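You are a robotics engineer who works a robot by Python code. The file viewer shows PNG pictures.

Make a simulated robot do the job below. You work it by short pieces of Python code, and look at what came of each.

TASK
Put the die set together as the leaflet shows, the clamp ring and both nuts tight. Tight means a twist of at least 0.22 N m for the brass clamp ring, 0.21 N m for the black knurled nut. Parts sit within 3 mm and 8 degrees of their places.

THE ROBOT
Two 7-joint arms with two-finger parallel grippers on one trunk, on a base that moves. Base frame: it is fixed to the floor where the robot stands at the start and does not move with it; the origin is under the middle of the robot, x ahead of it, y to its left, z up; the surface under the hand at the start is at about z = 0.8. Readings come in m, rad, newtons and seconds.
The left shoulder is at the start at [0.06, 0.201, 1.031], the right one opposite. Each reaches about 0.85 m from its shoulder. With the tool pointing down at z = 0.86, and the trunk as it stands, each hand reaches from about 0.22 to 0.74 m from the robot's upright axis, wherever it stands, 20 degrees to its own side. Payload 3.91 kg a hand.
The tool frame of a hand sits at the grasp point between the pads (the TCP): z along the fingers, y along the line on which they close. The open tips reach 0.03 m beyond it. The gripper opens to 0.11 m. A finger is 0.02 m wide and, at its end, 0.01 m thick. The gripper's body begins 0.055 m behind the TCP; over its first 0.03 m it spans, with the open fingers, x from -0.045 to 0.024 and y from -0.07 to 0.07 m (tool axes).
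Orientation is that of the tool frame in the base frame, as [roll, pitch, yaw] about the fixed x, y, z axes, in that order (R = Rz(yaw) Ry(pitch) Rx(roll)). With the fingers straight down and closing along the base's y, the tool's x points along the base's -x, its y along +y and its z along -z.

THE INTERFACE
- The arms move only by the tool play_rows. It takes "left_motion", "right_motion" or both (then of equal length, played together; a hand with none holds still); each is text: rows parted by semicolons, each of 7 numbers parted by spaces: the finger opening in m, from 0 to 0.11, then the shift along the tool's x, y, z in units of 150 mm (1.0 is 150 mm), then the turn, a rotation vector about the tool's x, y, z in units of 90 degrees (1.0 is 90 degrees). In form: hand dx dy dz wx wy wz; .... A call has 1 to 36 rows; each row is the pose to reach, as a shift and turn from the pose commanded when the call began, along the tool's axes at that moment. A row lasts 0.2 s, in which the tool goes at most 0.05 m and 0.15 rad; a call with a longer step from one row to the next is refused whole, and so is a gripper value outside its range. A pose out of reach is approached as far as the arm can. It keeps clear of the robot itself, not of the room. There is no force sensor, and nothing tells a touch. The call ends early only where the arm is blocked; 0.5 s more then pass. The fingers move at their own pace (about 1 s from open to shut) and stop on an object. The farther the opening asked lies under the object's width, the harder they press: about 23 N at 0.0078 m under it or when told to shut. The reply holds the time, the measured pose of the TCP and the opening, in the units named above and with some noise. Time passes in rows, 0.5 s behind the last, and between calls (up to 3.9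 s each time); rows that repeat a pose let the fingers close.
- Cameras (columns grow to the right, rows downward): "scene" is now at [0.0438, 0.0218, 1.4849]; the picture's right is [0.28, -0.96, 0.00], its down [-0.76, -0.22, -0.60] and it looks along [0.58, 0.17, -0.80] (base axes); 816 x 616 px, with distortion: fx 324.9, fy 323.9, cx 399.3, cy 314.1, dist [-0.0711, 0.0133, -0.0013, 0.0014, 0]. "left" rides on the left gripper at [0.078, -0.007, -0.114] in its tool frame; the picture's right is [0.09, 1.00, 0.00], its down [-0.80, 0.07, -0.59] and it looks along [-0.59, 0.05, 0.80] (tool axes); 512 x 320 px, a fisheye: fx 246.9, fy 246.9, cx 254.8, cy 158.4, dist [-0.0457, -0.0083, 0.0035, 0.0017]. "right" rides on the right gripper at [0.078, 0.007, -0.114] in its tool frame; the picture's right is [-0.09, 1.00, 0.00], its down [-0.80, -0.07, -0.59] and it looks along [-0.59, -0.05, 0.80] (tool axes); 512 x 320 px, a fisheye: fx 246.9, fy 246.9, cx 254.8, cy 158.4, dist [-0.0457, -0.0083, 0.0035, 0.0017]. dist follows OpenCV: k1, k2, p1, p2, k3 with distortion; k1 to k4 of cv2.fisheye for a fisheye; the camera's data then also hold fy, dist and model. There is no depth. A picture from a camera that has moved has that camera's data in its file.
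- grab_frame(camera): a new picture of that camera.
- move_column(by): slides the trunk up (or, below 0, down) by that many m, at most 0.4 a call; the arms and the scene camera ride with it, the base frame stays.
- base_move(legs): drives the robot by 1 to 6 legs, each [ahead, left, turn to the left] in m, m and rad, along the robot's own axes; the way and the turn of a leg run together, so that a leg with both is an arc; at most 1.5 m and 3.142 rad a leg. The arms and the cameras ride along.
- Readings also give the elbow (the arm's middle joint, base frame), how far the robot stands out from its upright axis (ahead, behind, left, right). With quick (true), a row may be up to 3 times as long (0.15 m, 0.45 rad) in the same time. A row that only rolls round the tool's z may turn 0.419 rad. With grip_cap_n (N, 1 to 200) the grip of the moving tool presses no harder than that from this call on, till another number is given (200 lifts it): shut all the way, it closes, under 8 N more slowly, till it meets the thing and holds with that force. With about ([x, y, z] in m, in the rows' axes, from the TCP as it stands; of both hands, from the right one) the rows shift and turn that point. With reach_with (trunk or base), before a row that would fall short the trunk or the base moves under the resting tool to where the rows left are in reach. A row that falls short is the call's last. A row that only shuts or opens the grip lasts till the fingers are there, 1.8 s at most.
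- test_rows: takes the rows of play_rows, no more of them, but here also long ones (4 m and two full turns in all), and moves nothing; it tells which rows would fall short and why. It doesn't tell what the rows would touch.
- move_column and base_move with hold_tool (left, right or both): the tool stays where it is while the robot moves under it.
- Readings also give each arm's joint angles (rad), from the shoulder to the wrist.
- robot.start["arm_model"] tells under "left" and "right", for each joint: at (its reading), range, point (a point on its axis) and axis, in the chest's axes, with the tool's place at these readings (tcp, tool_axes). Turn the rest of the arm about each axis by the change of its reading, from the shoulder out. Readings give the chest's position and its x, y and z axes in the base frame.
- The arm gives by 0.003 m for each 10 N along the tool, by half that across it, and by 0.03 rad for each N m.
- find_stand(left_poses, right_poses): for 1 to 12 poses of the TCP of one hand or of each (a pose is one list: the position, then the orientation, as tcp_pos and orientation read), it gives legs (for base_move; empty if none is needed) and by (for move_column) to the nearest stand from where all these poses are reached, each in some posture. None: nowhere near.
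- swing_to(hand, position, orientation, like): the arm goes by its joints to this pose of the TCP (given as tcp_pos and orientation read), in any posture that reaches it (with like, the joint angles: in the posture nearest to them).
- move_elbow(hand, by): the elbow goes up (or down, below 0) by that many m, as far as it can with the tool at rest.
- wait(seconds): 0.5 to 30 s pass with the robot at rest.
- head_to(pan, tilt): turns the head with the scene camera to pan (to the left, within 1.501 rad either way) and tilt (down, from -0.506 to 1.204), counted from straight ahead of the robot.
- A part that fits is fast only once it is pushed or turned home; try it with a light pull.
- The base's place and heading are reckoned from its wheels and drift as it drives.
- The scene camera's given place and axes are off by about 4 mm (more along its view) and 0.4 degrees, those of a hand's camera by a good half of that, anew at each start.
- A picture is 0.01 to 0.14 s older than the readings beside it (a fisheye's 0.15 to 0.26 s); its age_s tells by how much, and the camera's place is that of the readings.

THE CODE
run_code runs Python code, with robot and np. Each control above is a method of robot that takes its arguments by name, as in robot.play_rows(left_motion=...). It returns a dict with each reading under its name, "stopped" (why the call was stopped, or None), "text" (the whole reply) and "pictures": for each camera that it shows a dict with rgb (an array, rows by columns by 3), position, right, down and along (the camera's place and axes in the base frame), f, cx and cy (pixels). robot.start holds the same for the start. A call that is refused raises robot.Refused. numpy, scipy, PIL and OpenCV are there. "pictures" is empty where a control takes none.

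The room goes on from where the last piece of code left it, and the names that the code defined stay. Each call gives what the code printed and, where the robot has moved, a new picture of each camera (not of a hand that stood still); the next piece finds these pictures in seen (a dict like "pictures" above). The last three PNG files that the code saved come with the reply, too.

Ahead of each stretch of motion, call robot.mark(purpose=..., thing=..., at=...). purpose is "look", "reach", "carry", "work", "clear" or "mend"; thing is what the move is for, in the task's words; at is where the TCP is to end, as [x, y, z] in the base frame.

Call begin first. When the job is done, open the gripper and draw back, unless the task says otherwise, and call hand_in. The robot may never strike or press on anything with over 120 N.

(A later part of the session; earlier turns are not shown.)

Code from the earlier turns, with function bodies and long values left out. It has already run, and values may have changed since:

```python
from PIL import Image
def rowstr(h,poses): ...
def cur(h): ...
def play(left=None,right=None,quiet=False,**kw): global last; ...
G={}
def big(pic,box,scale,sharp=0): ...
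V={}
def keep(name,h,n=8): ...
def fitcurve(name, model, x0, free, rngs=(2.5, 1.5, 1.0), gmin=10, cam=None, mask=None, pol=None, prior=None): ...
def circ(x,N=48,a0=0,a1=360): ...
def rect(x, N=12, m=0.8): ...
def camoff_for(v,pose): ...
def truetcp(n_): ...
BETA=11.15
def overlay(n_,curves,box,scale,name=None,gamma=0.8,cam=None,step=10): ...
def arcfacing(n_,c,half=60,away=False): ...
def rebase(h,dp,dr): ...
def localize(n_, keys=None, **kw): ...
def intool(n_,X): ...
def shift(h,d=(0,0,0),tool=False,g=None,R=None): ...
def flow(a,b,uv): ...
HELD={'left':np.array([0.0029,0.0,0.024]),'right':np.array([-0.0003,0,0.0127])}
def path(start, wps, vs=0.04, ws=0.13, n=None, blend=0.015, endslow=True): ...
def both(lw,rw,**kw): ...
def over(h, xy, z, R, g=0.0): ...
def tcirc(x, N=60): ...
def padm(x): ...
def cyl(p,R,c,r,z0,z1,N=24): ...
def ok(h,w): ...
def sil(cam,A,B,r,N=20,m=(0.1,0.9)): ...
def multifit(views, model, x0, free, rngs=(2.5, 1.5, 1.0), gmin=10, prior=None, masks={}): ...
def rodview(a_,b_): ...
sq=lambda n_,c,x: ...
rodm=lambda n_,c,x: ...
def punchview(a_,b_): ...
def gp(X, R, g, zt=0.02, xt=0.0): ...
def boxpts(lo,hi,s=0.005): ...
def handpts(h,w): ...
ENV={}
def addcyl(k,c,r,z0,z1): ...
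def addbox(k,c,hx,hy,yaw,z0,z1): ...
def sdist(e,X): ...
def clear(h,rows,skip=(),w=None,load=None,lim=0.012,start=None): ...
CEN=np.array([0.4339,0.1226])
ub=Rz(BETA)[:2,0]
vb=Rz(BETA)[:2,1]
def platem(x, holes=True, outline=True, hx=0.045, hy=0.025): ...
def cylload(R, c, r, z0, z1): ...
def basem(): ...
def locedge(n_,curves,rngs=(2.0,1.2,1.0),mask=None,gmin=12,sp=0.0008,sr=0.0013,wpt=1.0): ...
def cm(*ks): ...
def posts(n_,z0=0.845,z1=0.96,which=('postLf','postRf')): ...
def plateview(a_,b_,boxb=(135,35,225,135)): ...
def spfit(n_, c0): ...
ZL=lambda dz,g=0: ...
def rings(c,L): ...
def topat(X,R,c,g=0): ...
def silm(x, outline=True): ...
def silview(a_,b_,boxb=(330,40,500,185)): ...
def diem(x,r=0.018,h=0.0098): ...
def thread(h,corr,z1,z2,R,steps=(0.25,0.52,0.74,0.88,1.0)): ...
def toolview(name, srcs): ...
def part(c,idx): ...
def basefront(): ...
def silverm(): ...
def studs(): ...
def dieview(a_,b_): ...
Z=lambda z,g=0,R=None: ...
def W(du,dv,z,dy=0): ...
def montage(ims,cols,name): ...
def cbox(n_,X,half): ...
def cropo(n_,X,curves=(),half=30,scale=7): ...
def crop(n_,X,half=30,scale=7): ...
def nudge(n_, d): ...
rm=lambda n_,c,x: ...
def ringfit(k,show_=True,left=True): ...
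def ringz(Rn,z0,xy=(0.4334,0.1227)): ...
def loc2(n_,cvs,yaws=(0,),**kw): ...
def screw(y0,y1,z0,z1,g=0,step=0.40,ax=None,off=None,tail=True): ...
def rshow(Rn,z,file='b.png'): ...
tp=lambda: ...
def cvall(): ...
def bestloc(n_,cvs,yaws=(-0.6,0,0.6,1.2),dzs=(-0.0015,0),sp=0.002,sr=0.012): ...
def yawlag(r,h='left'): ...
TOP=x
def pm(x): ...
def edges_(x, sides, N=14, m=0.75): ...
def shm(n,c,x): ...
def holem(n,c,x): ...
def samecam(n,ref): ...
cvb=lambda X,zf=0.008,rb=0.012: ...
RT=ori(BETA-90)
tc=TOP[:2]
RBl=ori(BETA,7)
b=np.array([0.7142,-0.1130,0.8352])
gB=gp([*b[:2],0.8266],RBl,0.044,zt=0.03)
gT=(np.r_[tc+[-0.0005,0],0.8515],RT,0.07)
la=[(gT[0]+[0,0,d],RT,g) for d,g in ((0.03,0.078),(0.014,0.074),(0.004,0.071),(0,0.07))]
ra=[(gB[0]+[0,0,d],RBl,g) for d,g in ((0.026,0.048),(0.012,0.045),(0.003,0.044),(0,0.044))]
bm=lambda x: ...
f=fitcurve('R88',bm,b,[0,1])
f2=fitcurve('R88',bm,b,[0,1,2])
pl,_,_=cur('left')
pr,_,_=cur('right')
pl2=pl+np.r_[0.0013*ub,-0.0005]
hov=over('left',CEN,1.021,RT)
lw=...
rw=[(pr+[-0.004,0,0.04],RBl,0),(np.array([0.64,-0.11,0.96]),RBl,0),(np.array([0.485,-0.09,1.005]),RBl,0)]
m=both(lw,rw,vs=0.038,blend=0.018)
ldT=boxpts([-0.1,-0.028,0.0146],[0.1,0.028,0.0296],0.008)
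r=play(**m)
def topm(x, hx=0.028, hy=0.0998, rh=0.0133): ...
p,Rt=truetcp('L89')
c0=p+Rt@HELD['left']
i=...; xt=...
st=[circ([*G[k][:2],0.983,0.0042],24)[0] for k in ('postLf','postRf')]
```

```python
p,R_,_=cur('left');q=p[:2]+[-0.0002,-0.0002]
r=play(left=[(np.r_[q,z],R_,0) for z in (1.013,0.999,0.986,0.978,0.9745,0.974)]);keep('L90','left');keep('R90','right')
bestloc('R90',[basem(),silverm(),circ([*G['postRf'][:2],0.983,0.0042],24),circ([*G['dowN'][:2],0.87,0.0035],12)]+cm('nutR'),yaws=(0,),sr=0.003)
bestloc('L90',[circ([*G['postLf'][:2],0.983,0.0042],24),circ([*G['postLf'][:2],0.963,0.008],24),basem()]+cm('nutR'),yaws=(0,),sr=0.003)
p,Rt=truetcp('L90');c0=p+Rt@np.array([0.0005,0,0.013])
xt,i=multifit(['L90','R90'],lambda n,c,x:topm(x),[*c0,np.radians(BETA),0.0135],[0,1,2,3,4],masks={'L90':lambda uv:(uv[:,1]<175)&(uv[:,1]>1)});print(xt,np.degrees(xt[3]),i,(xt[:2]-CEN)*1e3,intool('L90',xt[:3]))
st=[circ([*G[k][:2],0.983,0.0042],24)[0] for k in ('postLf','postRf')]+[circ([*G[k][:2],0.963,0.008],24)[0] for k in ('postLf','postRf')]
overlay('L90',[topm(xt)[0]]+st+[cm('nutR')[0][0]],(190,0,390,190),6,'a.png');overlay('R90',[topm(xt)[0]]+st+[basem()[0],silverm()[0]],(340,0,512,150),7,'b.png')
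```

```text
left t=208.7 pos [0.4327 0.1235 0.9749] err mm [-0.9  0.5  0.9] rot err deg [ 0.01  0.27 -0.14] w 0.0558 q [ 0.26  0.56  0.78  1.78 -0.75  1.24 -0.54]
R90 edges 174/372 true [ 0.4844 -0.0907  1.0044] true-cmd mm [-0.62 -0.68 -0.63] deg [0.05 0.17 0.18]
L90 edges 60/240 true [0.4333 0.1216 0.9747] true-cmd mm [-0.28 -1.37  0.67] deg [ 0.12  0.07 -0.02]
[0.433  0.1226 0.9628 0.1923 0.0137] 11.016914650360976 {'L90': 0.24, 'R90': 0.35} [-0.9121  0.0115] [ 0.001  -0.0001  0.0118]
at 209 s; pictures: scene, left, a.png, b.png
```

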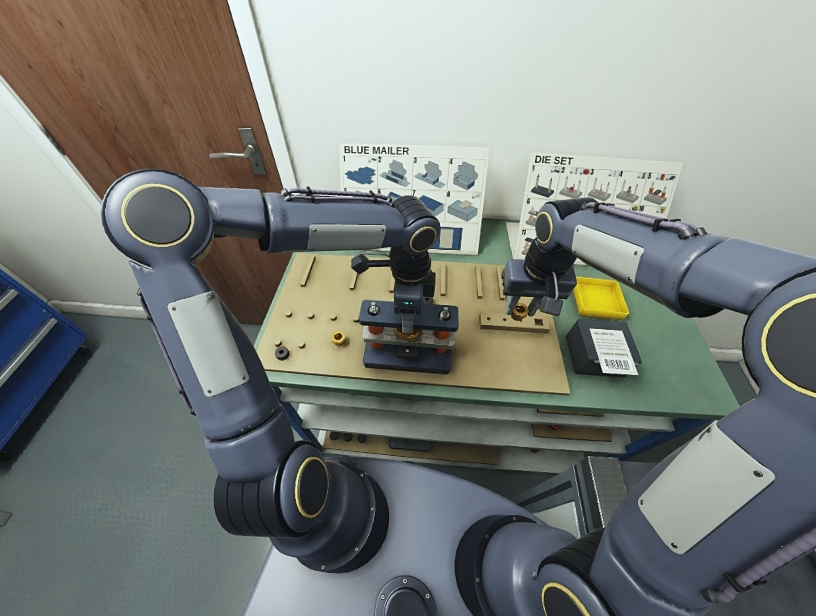

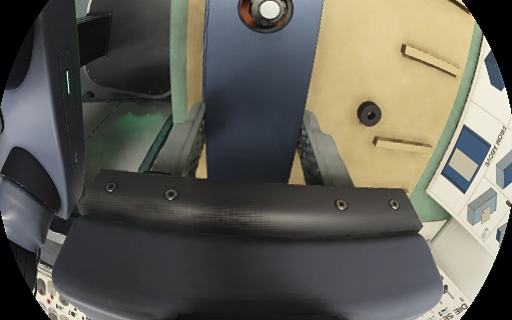

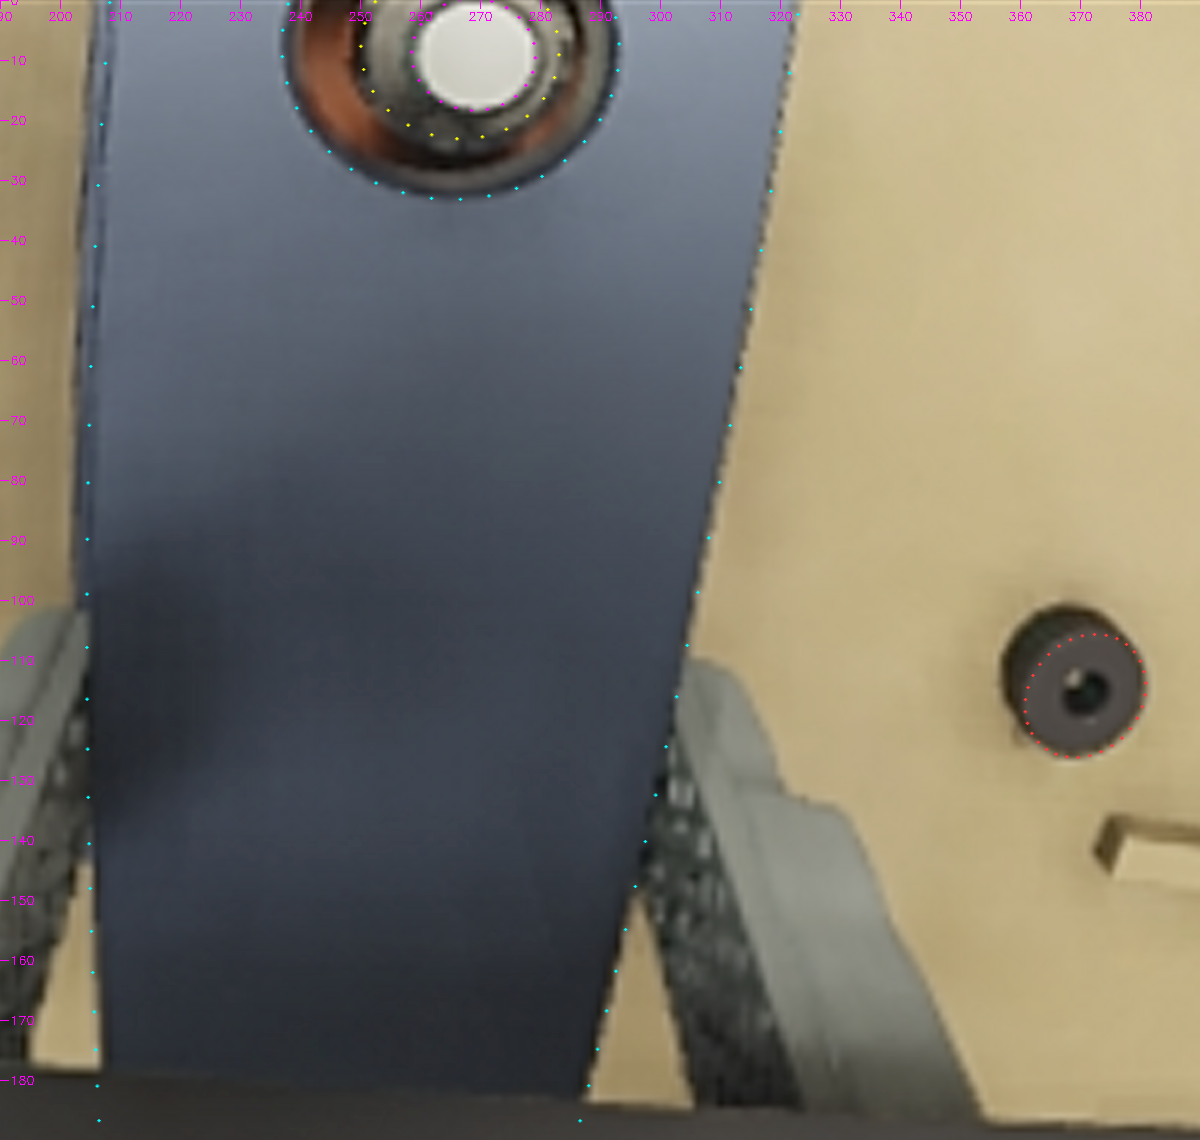

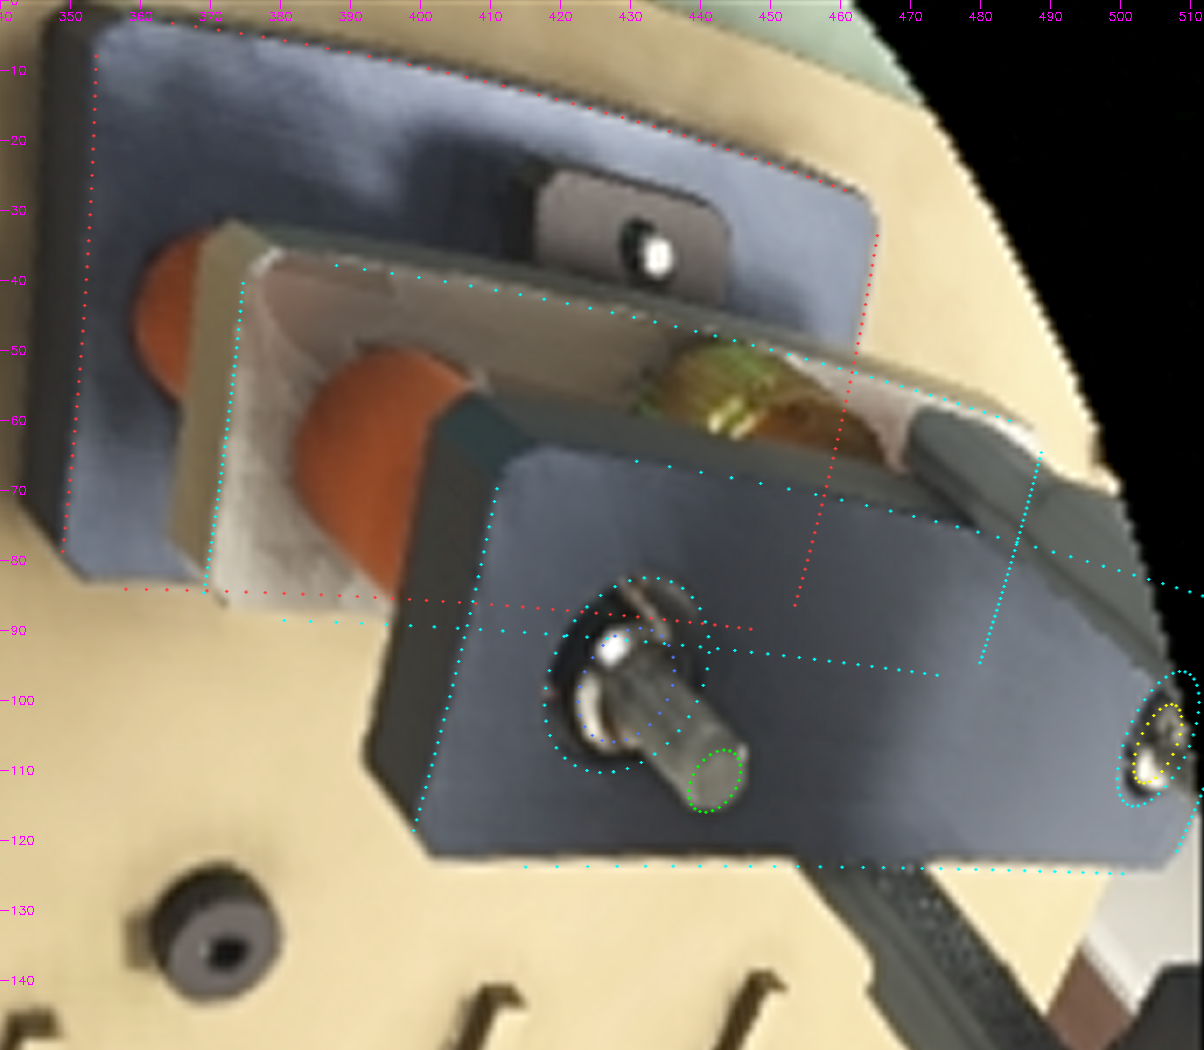

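```python
def holes(Ln,Rn,z):
    out=[]
    for n_,k in ((Ln,'postLf'),(Rn,'postRf')):
        if n_ is None: continue
        mk=lambda uv:uv[:,1]>1
        s=fitcurve(n_,circ,[*G[k][:2],0.983,0.0042],[0,1,3],rngs=(1.5,1),mask=mk)
        h=fitcurve(n_,circ,[*G[k][:2],z,0.0135],[0,1,3],rngs=(3,2,1),mask=mk)
        d=h['x'][:2]-s['x'][:2];print(n_,'stud',np.round((s['x'][:2]-G[k][:2])*1e3,2),round(s['x'][3],4),s['inl'],'hole',np.round((h['x'][:2]-G[k][:2])*1e3,2),round(h['x'][3],4),round(h['inl'],2),'hole-stud u,v',np.round([d@ub*1e3,d@vb*1e3],2));out.append((s,h))
    return out
for z in (0.9615,0.9628): o=holes('L90','R90',z)
f=fitcurve('R90',topm,[*xt[:4],0.0135],[0,1,2,3],rngs=(2,1.2,1));print(f['x'],np.degrees(f['x'][3]),f['inl'],(f['x'][:2]-CEN)*1e3)
f=fitcurve('L90',topm,[*xt[:4],0.0135],[0,1,2,3],rngs=(2,1.2,1),mask=lambda uv:(uv[:,1]<175)&(uv[:,1]>1));print(f['x'],np.degrees(f['x'][3]),f['inl'],(f['x'][:2]-CEN)*1e3)
```

```text
L90 stud [ 0.22 -0.02] 0.004 0.875 hole [-0.65  0.05] 0.0138 0.58 hole-stud u,v [-0.84  0.23]
R90 stud [-0.39  1.05] 0.004 0.8333333333333334 hole [-0.17  0.13] 0.0128 0.71 hole-stud u,v [ 0.04 -0.94]
L90 stud [ 0.22 -0.02] 0.004 0.875 hole [-0.71  0.05] 0.0137 0.58 hole-stud u,v [-0.89  0.25]
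R90 stud [-0.39  1.05] 0.004 0.8333333333333334 hole [-0.66 -1.21] 0.0127 0.71 hole-stud u,v [-0.7  -2.17]
[0.4317 0.1217 0.9637 0.1998 0.0135] 11.447855861156366 0.4739583333333333 [-2.2447 -0.9145]
[0.433  0.1225 0.9632 0.1919 0.0135] 10.994143670142638 0.234375 [-0.8981 -0.1456]
at 209 s; pictures: none, as the robot has not moved
```

```python
p,R_,_=cur('left');q=p[:2]+0.0007*ub+0.0002*vb
r=play(left=[(np.r_[q,z],R_,0) for z in (0.972,0.969,0.9665,0.9655)]);keep('L91','left');keep('R91','right');samecam('R91','R90')
bestloc('L91',[circ([*G['postLf'][:2],0.983,0.004],24),basem()]+cm('nutR'),yaws=(0,),sr=0.003)
p,Rt=truetcp('L91');c0=p+Rt@np.array([0.001,0,0.0118])
xt,i=multifit(['L91','R91'],lambda n,c,x:topm(x),[*c0,np.radians(BETA),0.0135],[0,1,2,3,4],masks={'L91':lambda uv:(uv[:,1]<175)&(uv[:,1]>1)});print(xt,np.degrees(xt[3]),i,(xt[:2]-CEN)*1e3,intool('L91',xt[:3]))
for z in (0.9565,0.9575): o=holes('L91','R91',z)
overlay('L91',[topm(xt)[0]]+st,(220,0,320,50),10,'a.png');overlay('R91',[topm(xt)[0]]+st,(380,40,512,130),9,'b.png')
```

```text
left t=209.7 pos [0.4346 0.1233 0.971 ] err mm [ 0.4 -0.   5.5] rot err deg [ 0.03  0.16 -0.02] w 0.0558 q [ 0.26  0.57  0.78  1.79 -0.76  1.23 -0.53]
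L91 edges 57/216 true [0.4345 0.1223 0.9699] true-cmd mm [ 0.22 -1.03  4.4 ] deg [-0.09  0.07 -0.06]
[0.4343 0.1231 0.9574 0.1909 0.0136] 10.93682404496448 {'L91': 0.24, 'R91': 0.38} [0.3551 0.5035] [ 0.0009 -0.      0.0125]
L91 stud [ 0.08 -0.02] 0.0041 0.5 hole [0.56 0.65] 0.0138 0.58 hole-stud u,v [0.61 0.57]
R91 stud [-0.36  0.88] 0.0041 0.9166666666666666 hole [-0.68  0.63] 0.0127 0.62 hole-stud u,v [-0.36 -0.18]
L91 stud [ 0.08 -0.02] 0.0041 0.5 hole [0.52 0.66] 0.0137 0.58 hole-stud u,v [0.57 0.58]
R91 stud [-0.36  0.88] 0.0041 0.9166666666666666 hole [-1.03 -0.37] 0.0127 0.6 hole-stud u,v [-0.91 -1.1 ]
at 210 s; pictures: scene, left, a.png, b.png
```

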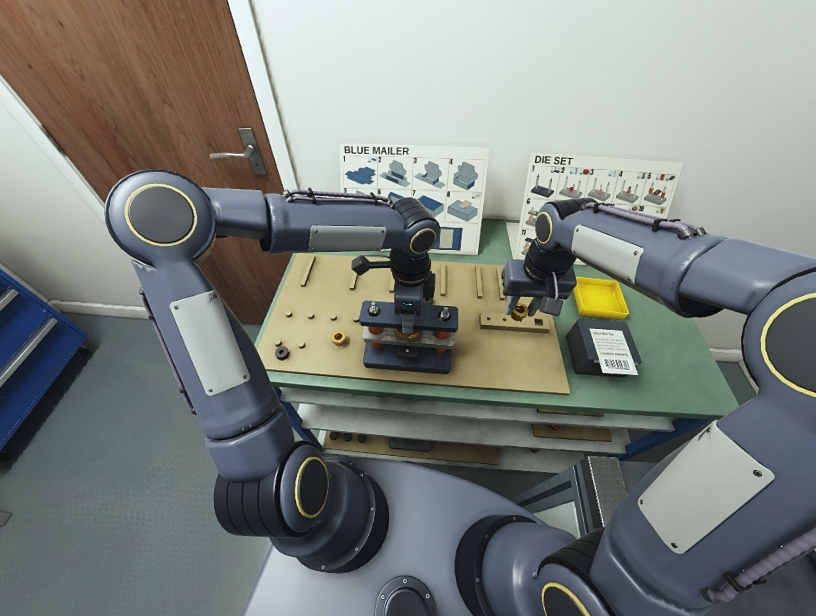

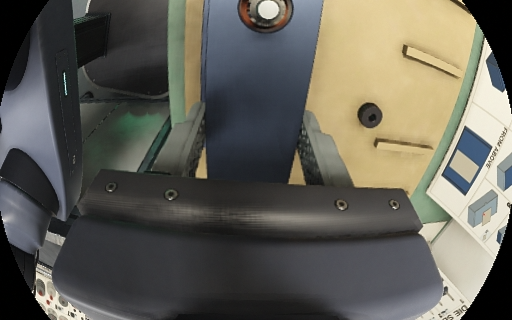

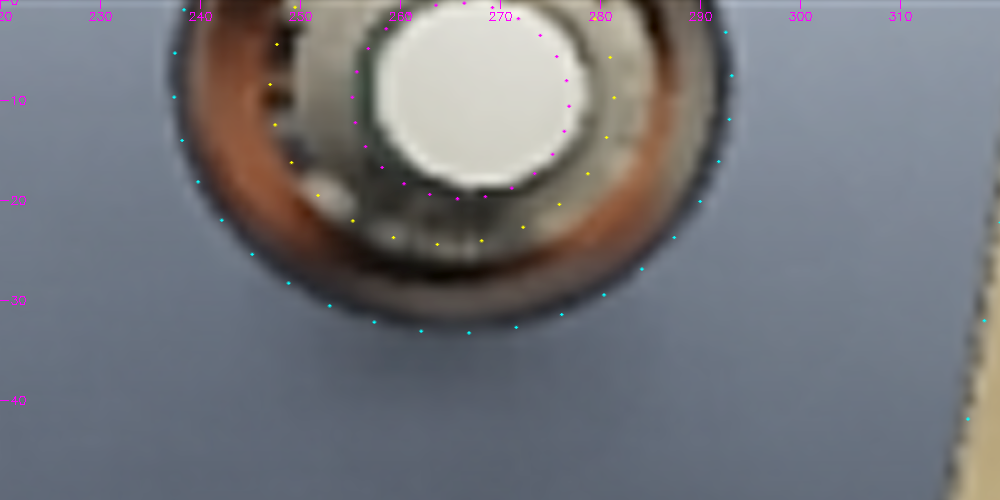

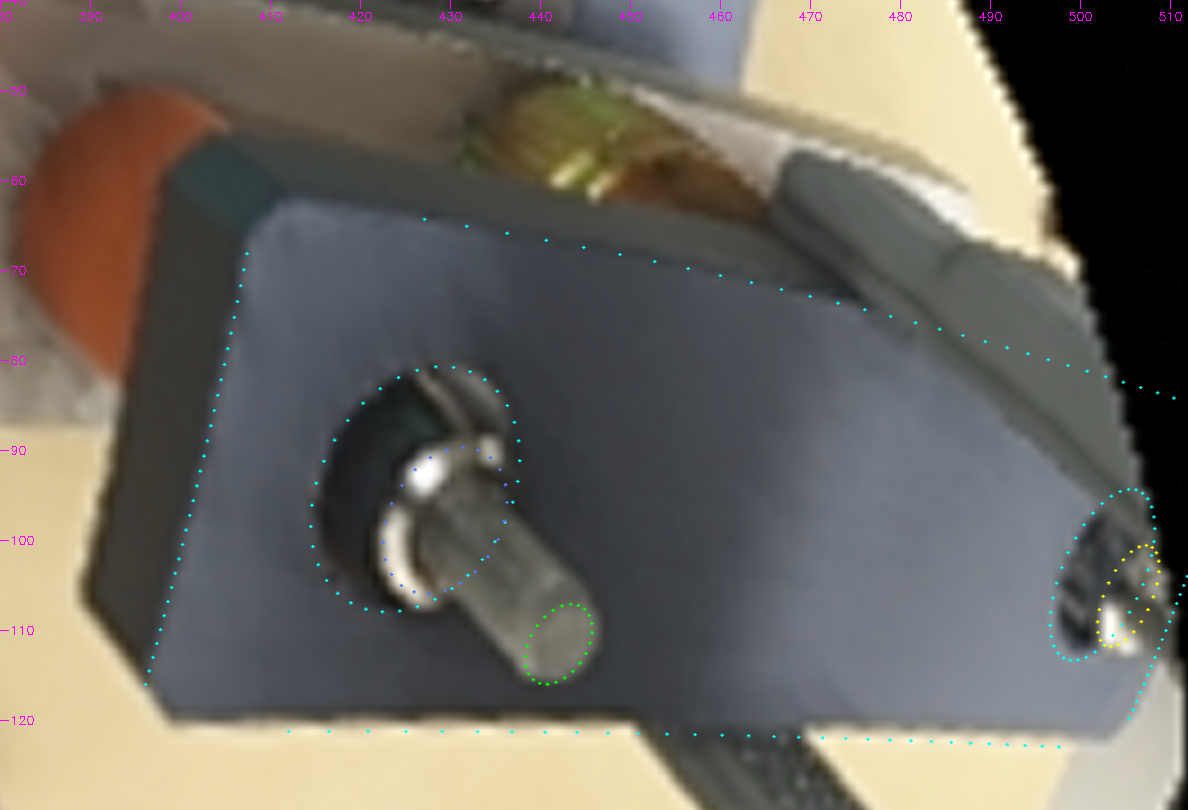

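```python
addbox('topP',CEN,0.028,0.1,BETA,0.9415,0.9575)
p,Rt=truetcp('R91');c0=p+Rt@np.array([0.0003,0,0.0218])
f=fitcurve('R91',bm,c0,[0,1]);print(f['x'],f['inl'],intool('R91',f['x'][:3]))
Image.fromarray(np.hstack([big(V[k],(215,85,295,160),8,0.5) for k in ('R88','R91')])).save('a.png')
BT=np.array([0.0003,0,0.0218])
def bpose(xy,zb,R,c=None,L=0.0242,g=0):  # bushing bottom at zb over xy
    return topat([xy[0],xy[1],zb+L],R,BT if c is None else c,g)
pR=G['postRf'][:2];pL=G['postLf'][:2];bl=G['bushL']
p,R_,_=cur('left');p1=np.r_[p[:2],0.9695]
lw=[(np.r_[p[:2],1.005],RT,0.068),(np.array([0.43,0.15,1.028]),RT,0.064),(np.array([0.414,0.275,1.022]),RT,0.054),(np.r_[bl[:2],0.96],RT,0.05),(np.r_[bl[:2],0.89],RT,0.048)]
la=path((p1,RT,0.068),lw,vs=0.04,blend=0.016)
rw=[bpose(pR+[0.012,-0.05],0.997,RBl),bpose(pR+[0.001,-0.004],0.996,RBl),bpose(pR,0.989,RBl)]
ra=path(cur('right'),rw,vs=0.03,blend=0.008);ra+=[bpose(pR,z,RBl) for z in (0.985,0.977,0.970,0.968,0.9678)]
n=max(len(la),len(ra)+3);ra=[cur('right')]*(n-len(ra))+ra;la=path((p1,RT,0.068),lw,n=n,blend=0.016)
print(len(ra),[round(float(np.linalg.norm(a[0]-c[0])),2) for a,c in zip(la,ra)])
clear('left',la+[(np.r_[bl[:2],0.8568],RT,0.044)],start=(p1,RT,0.068),lim=0.02)
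clear('right',ra,w=0.033,load=cylload(RBl,BT,0.012,-0.0242,0),skip=[('postRs','load')]);ok('left',la);ok('right',ra)
```

```text
[ 0.4874 -0.0899  0.9827] 0.640625 [-0.0005  0.0001  0.0219]
15 [0.22, 0.22, 0.24, 0.25, 0.25, 0.24, 0.24, 0.24, 0.24, 0.24, 0.25, 0.26, 0.26, 0.27, 0.27]
left clearances: {('uhead', 'finger'): (np.float64(14.8), [0.434, 0.123, 0.974]), ('topP', 'finger'): (np.float64(6.5), [0.434, 0.124, 0.988]), ('bushL', 'finger'): (np.float64(6.6), [0.412, 0.291, 0.857]), ('board', 'finger'): (np.float64(14.8), [0.412, 0.291, 0.857])}
right clearances: {('postR', 'load'): (np.float64(3.7), [0.446, 0.052, 1.014]), ('topP', 'load'): (np.float64(10.3), [0.446, 0.052, 1.014])}
Traceback (most recent call last):
  File "code148", line 17, in <module>
    clear('right',ra,w=0.033,load=cylload(RBl,BT,0.012,-0.0242,0),skip=[('postRs','load')]);ok('left',la);ok('right',ra)
                                                                                                          ~~^^^^^^^^^^^^
  File "code46", line 4, in ok
    if 'every row' not in r['text']: raise RuntimeError(r['text'])
                                     ^^^^^^^^^^^^^^^^^^^^^^^^^^^^^
RuntimeError: right hand would fall short: row 9, 10, 11, 12, 13, 14, 15 (row 9: the arm would meet the other arm; short by 0.021 m and 0.0 rad; the last pose is in reach with the trunk moved by -0.2 m; with reach_with the robot looks for a place from which the rows are in reach)
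at 210 s; pictures: scene, a.png
```

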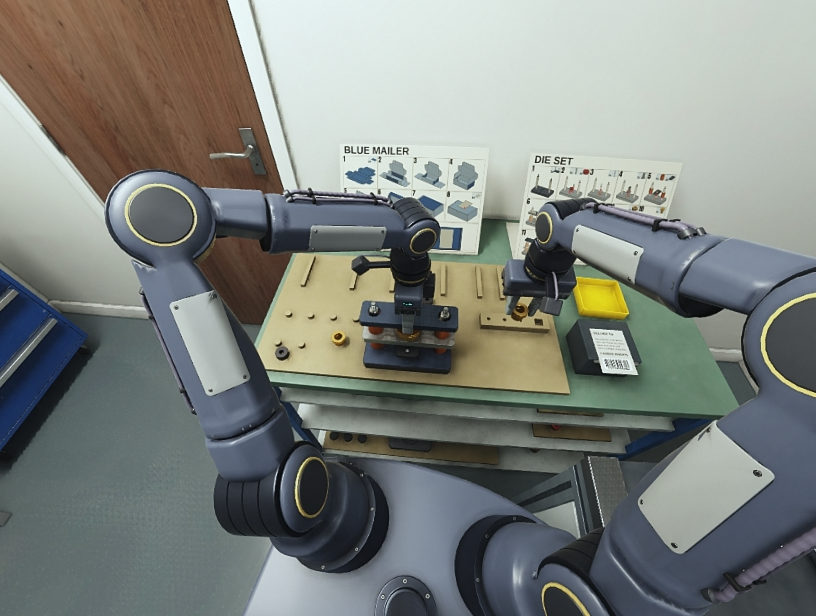

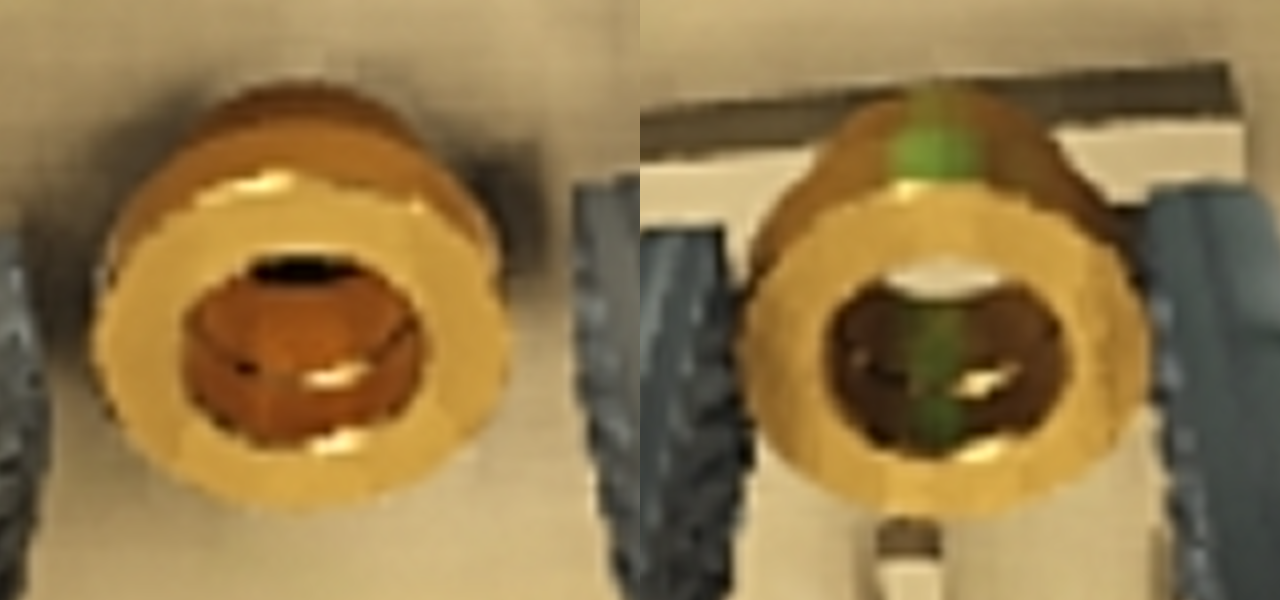

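```python
BT=np.array([-0.0007,0.0001,0.0219])
rw=[bpose(pR+[0.012,-0.05],0.997,RBl),bpose(pR+[0.001,-0.004],0.996,RBl),bpose(pR,0.989,RBl)]
ra=path(cur('right'),rw,vs=0.03,blend=0.008);ra+=[bpose(pR,z,RBl) for z in (0.985,0.977,0.970,0.968,0.9678)]
ra=[cur('right')]*2+ra;n=len(ra);la=path((p1,RT,0.068),lw,n=n,blend=0.016)
print(n,[round(float(np.linalg.norm(a[0]-c[0])),2) for a,c in zip(la,ra)])
t=robot.test_rows(left_motion=rowstr('left',la),right_motion=rowstr('right',ra))['text'];print(t);assert 'every row' in t
robot.mark(purpose='clear',thing='top plate',at=[float(p[0]),float(p[1]),1.02])
play(left=[(p1,RT,0),(p1,RT,0.068)])
robot.mark(purpose='carry',thing='bushing for the right post (left hand reaches for the other)',at=[float(v) for v in bpose(pR,0.9425,RBl)[0]])
r=play(left=la,right=ra);keep('L92','left');keep('R92','right')
```

```text
14 [0.22, 0.22, 0.23, 0.23, 0.23, 0.23, 0.23, 0.23, 0.24, 0.25, 0.26, 0.26, 0.27, 0.27]
every row is in reach
left t=210.6 pos [0.4334 0.1235 0.9703] err mm [-0.8  0.2  0.8] rot err deg [ 0.01  0.27 -0.02] w 0.0681 q [ 0.25  0.57  0.78  1.79 -0.75  1.23 -0.53]
left t=214.0 pos [0.412  0.2917 0.8899] err mm [ 0.1  0.4 -0.1] rot err deg [-0.16  0.24 -0.2 ] w 0.0485 q [ 0.71  0.49  0.68  1.94 -0.83  0.96 -0.93]
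right t=214.0 pos [0.4429 0.0515 1.0138] err mm [-1.6  0.3  0.1] rot err deg [-0.12  0.16  0.22] w 0.0331 q [-0.85  0.67 -0.24  1.51 -0.21  1.09  0.55]
at 214 s; pictures: scene, right, left
```

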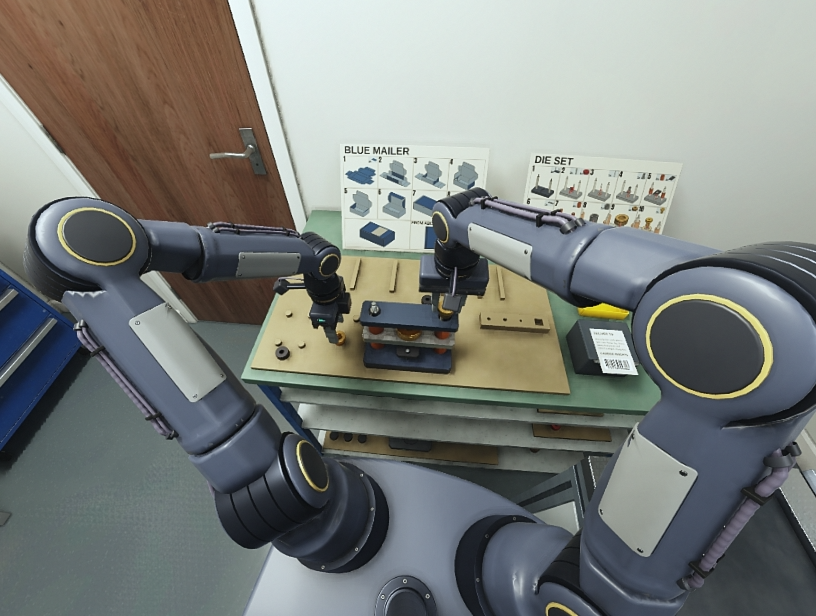

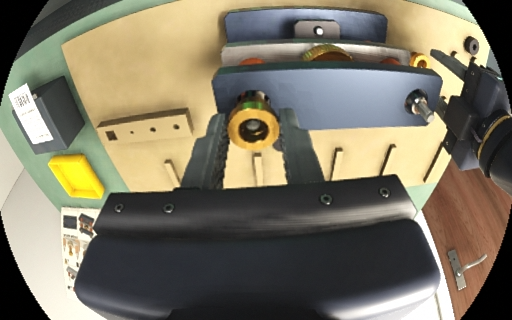

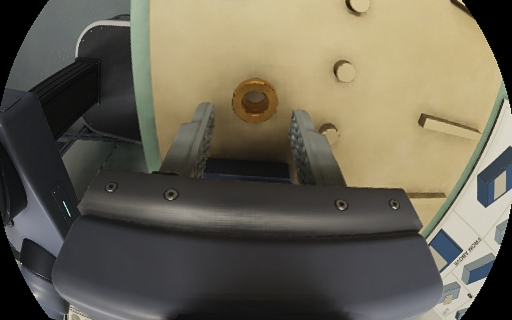

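```python
bestloc('R92',[basefront(),circ([*G['postLf'][:2],0.983,0.004],24),circ([*G['postRf'][:2],0.983,0.004],24),circ([*G['dowN'][:2],0.87,0.0035],12)]+cm('nutL','bushL'),yaws=(0,),sr=0.003)
p,Rt=truetcp('R92');c0=p+Rt@BT
fb=fitcurve('R92',bm,c0,[0,1]);print('bush',fb['x'],fb['inl'],intool('R92',fb['x'][:3]),(fb['x'][:2]-pR)*1e3)
fs=fitcurve('R92',circ,[*pR,0.983,0.004],[0,1]);print('stud',(fs['x'][:2]-pR)*1e3,fs['inl'])
ft=fitcurve('R92',topm,[*CEN,0.9574,np.radians(BETA),0.0133],[0,1,2,3]);print('top',ft['x'],np.degrees(ft['x'][3]),ft['inl'],(ft['x'][:2]-CEN)*1e3)
fh=fitcurve('R92',lambda x:circ(x,24,120,260),[*pR,0.9574,0.0135],[0,1]);print('hole',(fh['x'][:2]-pR)*1e3,fh['inl'])
cvs=[bm(fb['x'])[0],circ(fs['x'],16)[0],topm(ft['x'])[0],circ([*fb['x'][:2],fb['x'][2]-0.0242,0.012],24)[0],circ([*pR,0.963,0.008],20)[0]]
Image.fromarray(np.hstack([overlay('R92',[],(210,60,300,160),8,gamma=0.6),overlay('R92',cvs,(210,60,300,160),8,gamma=0.6)])).save('a.png')
overlay('R92',cvs+[basem()[0]],(200,0,490,160),5,'b.png')
localize('L92',[]);f=fitcurve('L92',bm,bl,[0,1]);print('bushL',f['x'],f['inl'],intool('L92',f['x'][:3]))
```

```text
R92 edges 129/188 true [0.4426 0.0514 1.0141] true-cmd mm [-1.91  0.19  0.5 ] deg [-0.19  0.17 -0.03]
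bush [0.4457 0.0521 0.9925] 0.59375 [-0.0006  0.0001  0.0219] [-2.0768  0.1323]
stud [ 0.0449 -0.0919] 0.75
top [0.4332 0.1225 0.9583 0.1917 0.0133] 10.98367789426394 0.5208333333333334 [-0.677  -0.0785]
hole [-0.3172 -0.1025] 0.75
no features
L92 true [0.4119 0.2912 0.8905] true-cmd mm [ 0.08 -0.02  0.47] deg [-0.15  0.3  -0.17]
bushL [0.4129 0.2915 0.8352] 0.421875 [0.0002 0.0013 0.0553]
at 214 s; pictures: a.png, b.png
```

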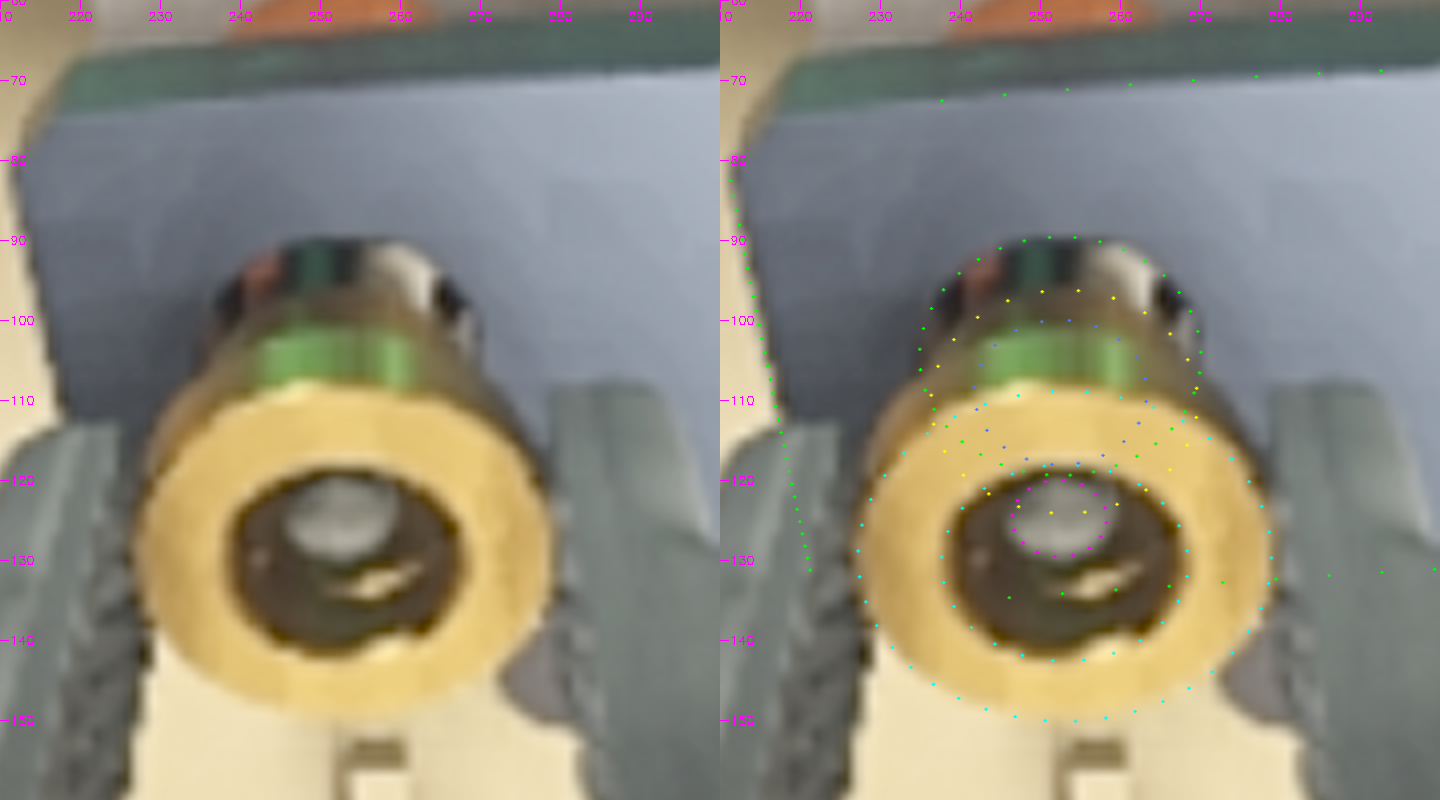

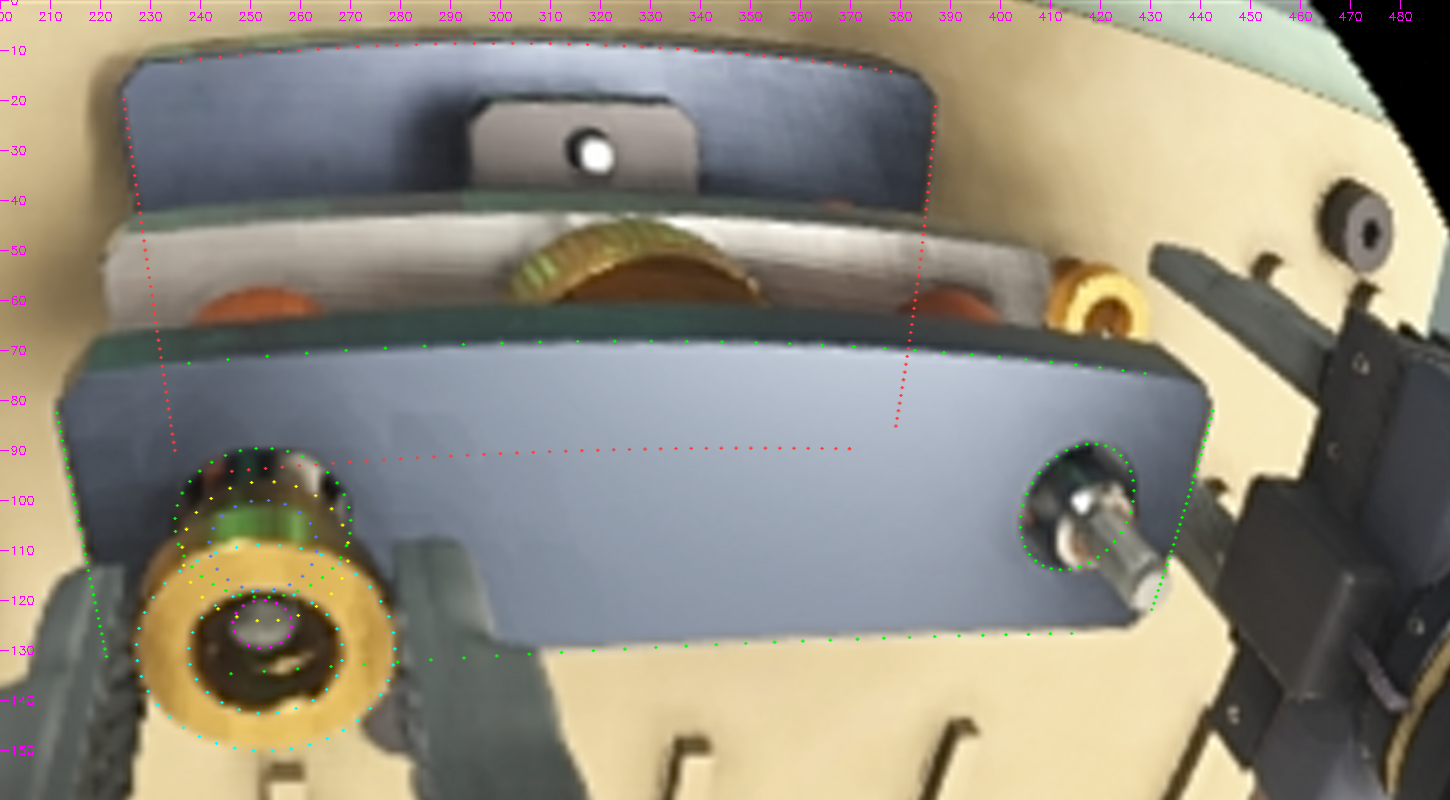

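```python
p,R_,_=cur('right');q=p[:2]+[0.0016,0]
ra=[(np.r_[q,p[2]-d],R_,0) for d in (0.001,0.0025,0.0035,0.004)]
gl=np.r_[bl[:2]+[0.001,0.0002],0.8563]
la=[(gl+[0,0,d],RT,g) for d,g in ((0.025,0.047),(0.011,0.045),(0.003,0.044),(0,0.044))]
r=play(left=la,right=ra);keep('L93','left');keep('R93','right')
def bushR_meas(n_,show_=True):
    bestloc(n_,[basefront(),circ([*G['postLf'][:2],0.983,0.004],24),circ([*G['postRf'][:2],0.983,0.004],24),circ([*G['dowN'][:2],0.87,0.0035],12)]+cm('nutL'),yaws=(0,),sr=0.003)
    p,Rt=truetcp(n_);c0=p+Rt@BT
    fb=fitcurve(n_,bm,c0,[0,1]);print('bush',fb['x'],round(fb['inl'],2),intool(n_,fb['x'][:3]),(fb['x'][:2]-pR)*1e3)
    fs=fitcurve(n_,circ,[*pR,0.983,0.004],[0,1]);print('stud',(fs['x'][:2]-pR)*1e3,fs['inl'])
    ft=fitcurve(n_,topm,[*CEN,0.958,np.radians(BETA),0.0133],[0,1,3]);print('top',np.degrees(ft['x'][3]),round(ft['inl'],2),(ft['x'][:2]-CEN)*1e3)
    cvs=[bm(fb['x'])[0],circ(fs['x'],16)[0],topm(ft['x'])[0],circ([*fb['x'][:2],fb['x'][2]-0.0242,0.012],24)[0]]
    Image.fromarray(np.hstack([overlay(n_,[],(210,60,300,160),7,gamma=0.6),overlay(n_,cvs,(210,60,300,160),7,gamma=0.6)])).save('a.png')
bushR_meas('R93')
localize('L93',[]);f=fitcurve('L93',bm,bl+[0.001,0,0],[0,1]);print('bushL',f['x'],f['inl'],intool('L93',f['x'][:3]))
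overlay('L93',[bm(f['x'])[0]],(200,80,310,170),7,'b.png');
```

```text
left t=215.4 pos [0.4129 0.2921 0.8575] err mm [0.  0.6 1.2] rot err deg [-0.28  0.21 -0.31] w 0.044 q [ 0.69  0.56  0.62  1.95 -0.91  0.89 -0.88]
right t=215.4 pos [0.4464 0.0523 1.0109] err mm [0.3 1.1 1.2] rot err deg [-0.12  0.16  0.22] w 0.0331 q [-0.84  0.68 -0.24  1.51 -0.21  1.08  0.54]
R93 edges 118/156 true [0.4457 0.0512 1.0091] true-cmd mm [-0.45 -0.06 -0.51] deg [-0.11  0.43  0.06]
bush [0.4487 0.0519 0.9875] 0.61 [-0.0006  0.0001  0.0219] [ 0.8942 -0.0931]
stud [-0.0767 -0.1094] 1.0
top 11.152664062936328 0.42 [-0.2049 -0.0376]
no features
L93 true [0.413  0.2923 0.8576] true-cmd mm [0.13 0.84 1.35] deg [-0.29  0.26 -0.26]
bushL [0.4128 0.292  0.8352] 0.53125 [-0.0002 -0.0001  0.0225]
at 215 s; pictures: scene, right, left, a.png, b.png
```

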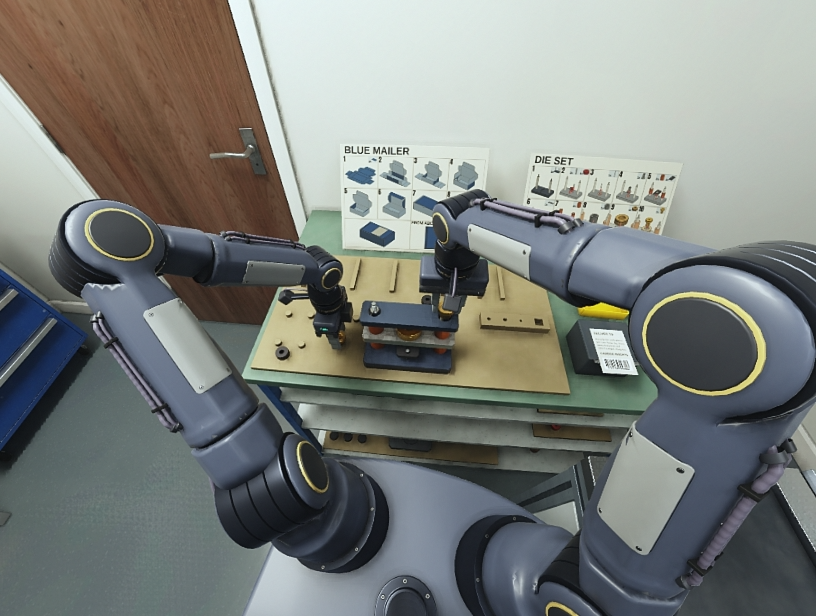

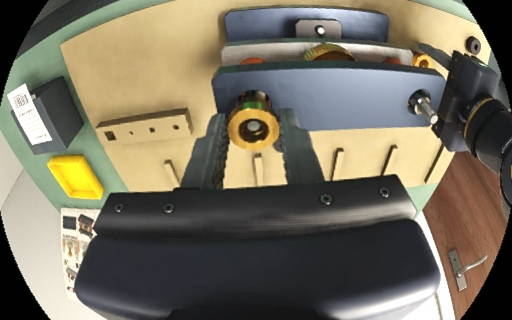

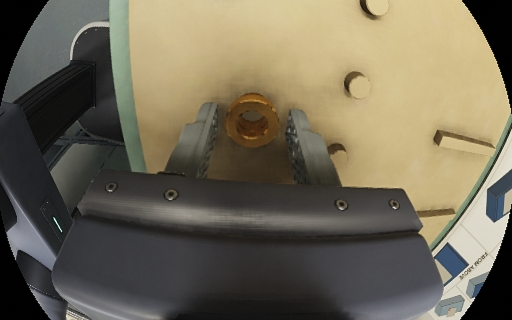

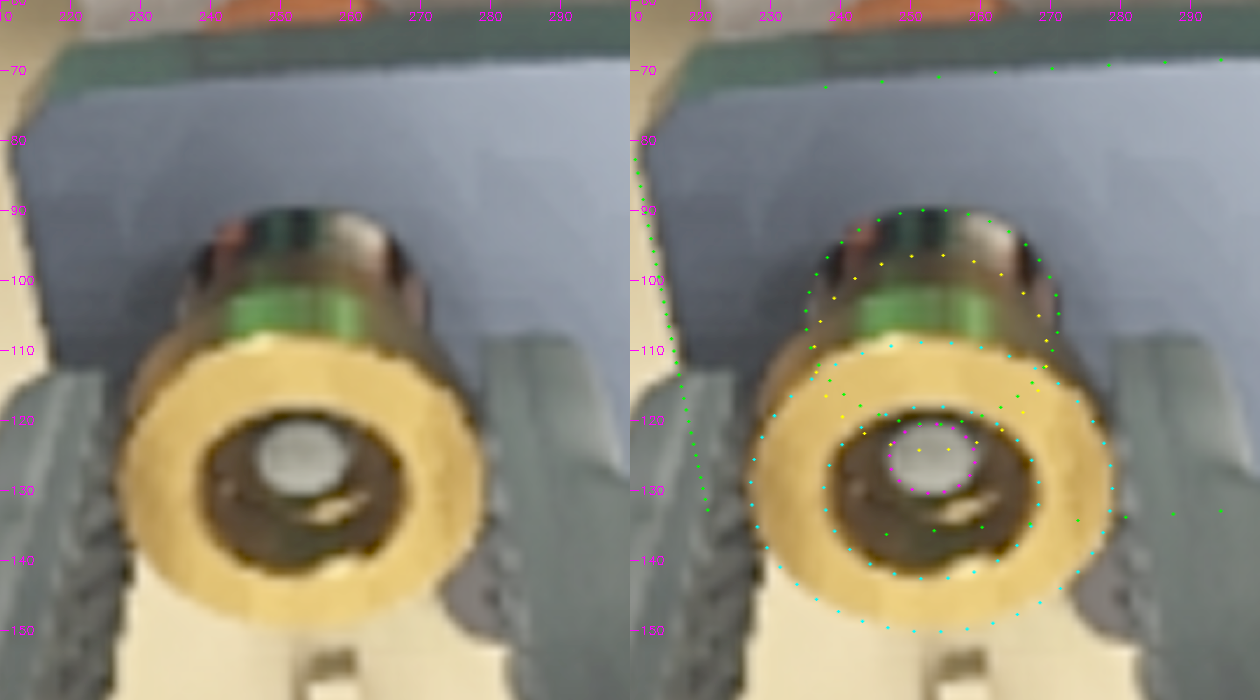

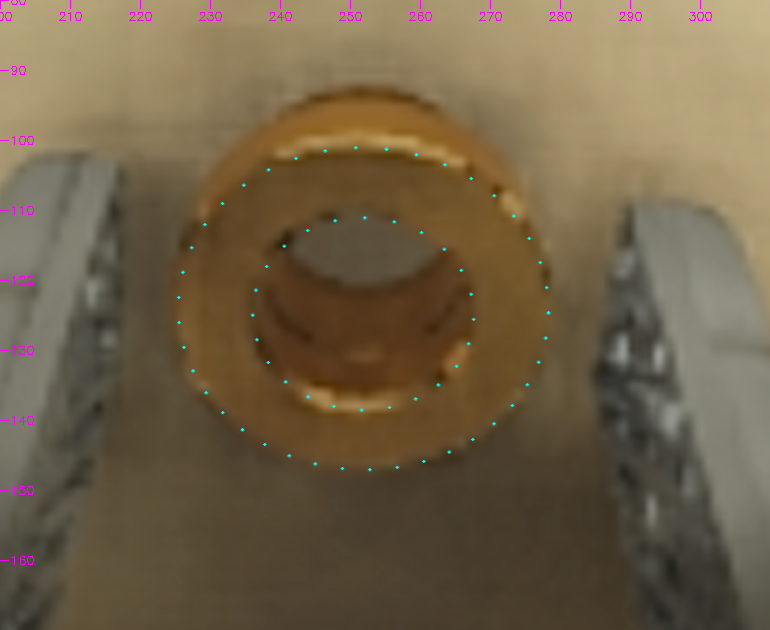

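```python
p,R_,_=cur('right');q=p[:2]+[-0.0006,0];pl,_,_=cur('left')
ra=[(np.r_[q,p[2]-d],R_,0) for d in (0.001,0.003,0.0055,0.008,0.0105,0.012)]
la=[(pl-[0,0,0.0006],RT,0.04)]+[(pl-[0,0,0.0006],RT,0)]*5
r=play(left=la,right=ra);keep('L94','left');keep('R94','right');bushR_meas('R94')
```

```text
left t=216.8 pos [0.4126 0.2916 0.856 ] err mm [-0.3  0.1  0.3] rot err deg [-0.08  0.13 -0.19] w 0.033 q [ 0.69  0.56  0.62  1.96 -0.91  0.89 -0.88]
right t=216.8 pos [0.4457 0.0521 0.9975] err mm [ 0.2  0.9 -0.2] rot err deg [-0.15  0.27  0.22] w 0.0331 q [-0.84  0.69 -0.24  1.53 -0.21  1.04  0.55]
R94 edges 113/156 true [0.4445 0.0507 0.9979] true-cmd mm [-1.06 -0.49  0.27] deg [-0.02  0.32 -0.03]
bush [0.4476 0.0514 0.9763] 0.67 [-0.0006  0.0001  0.0219] [-0.2563 -0.5266]
stud [-0.8532 -0.6654] 0.9166666666666666
top 10.914488186319378 0.45 [-0.6086 -1.0732]
at 217 s; pictures: scene, right, left, a.png
```

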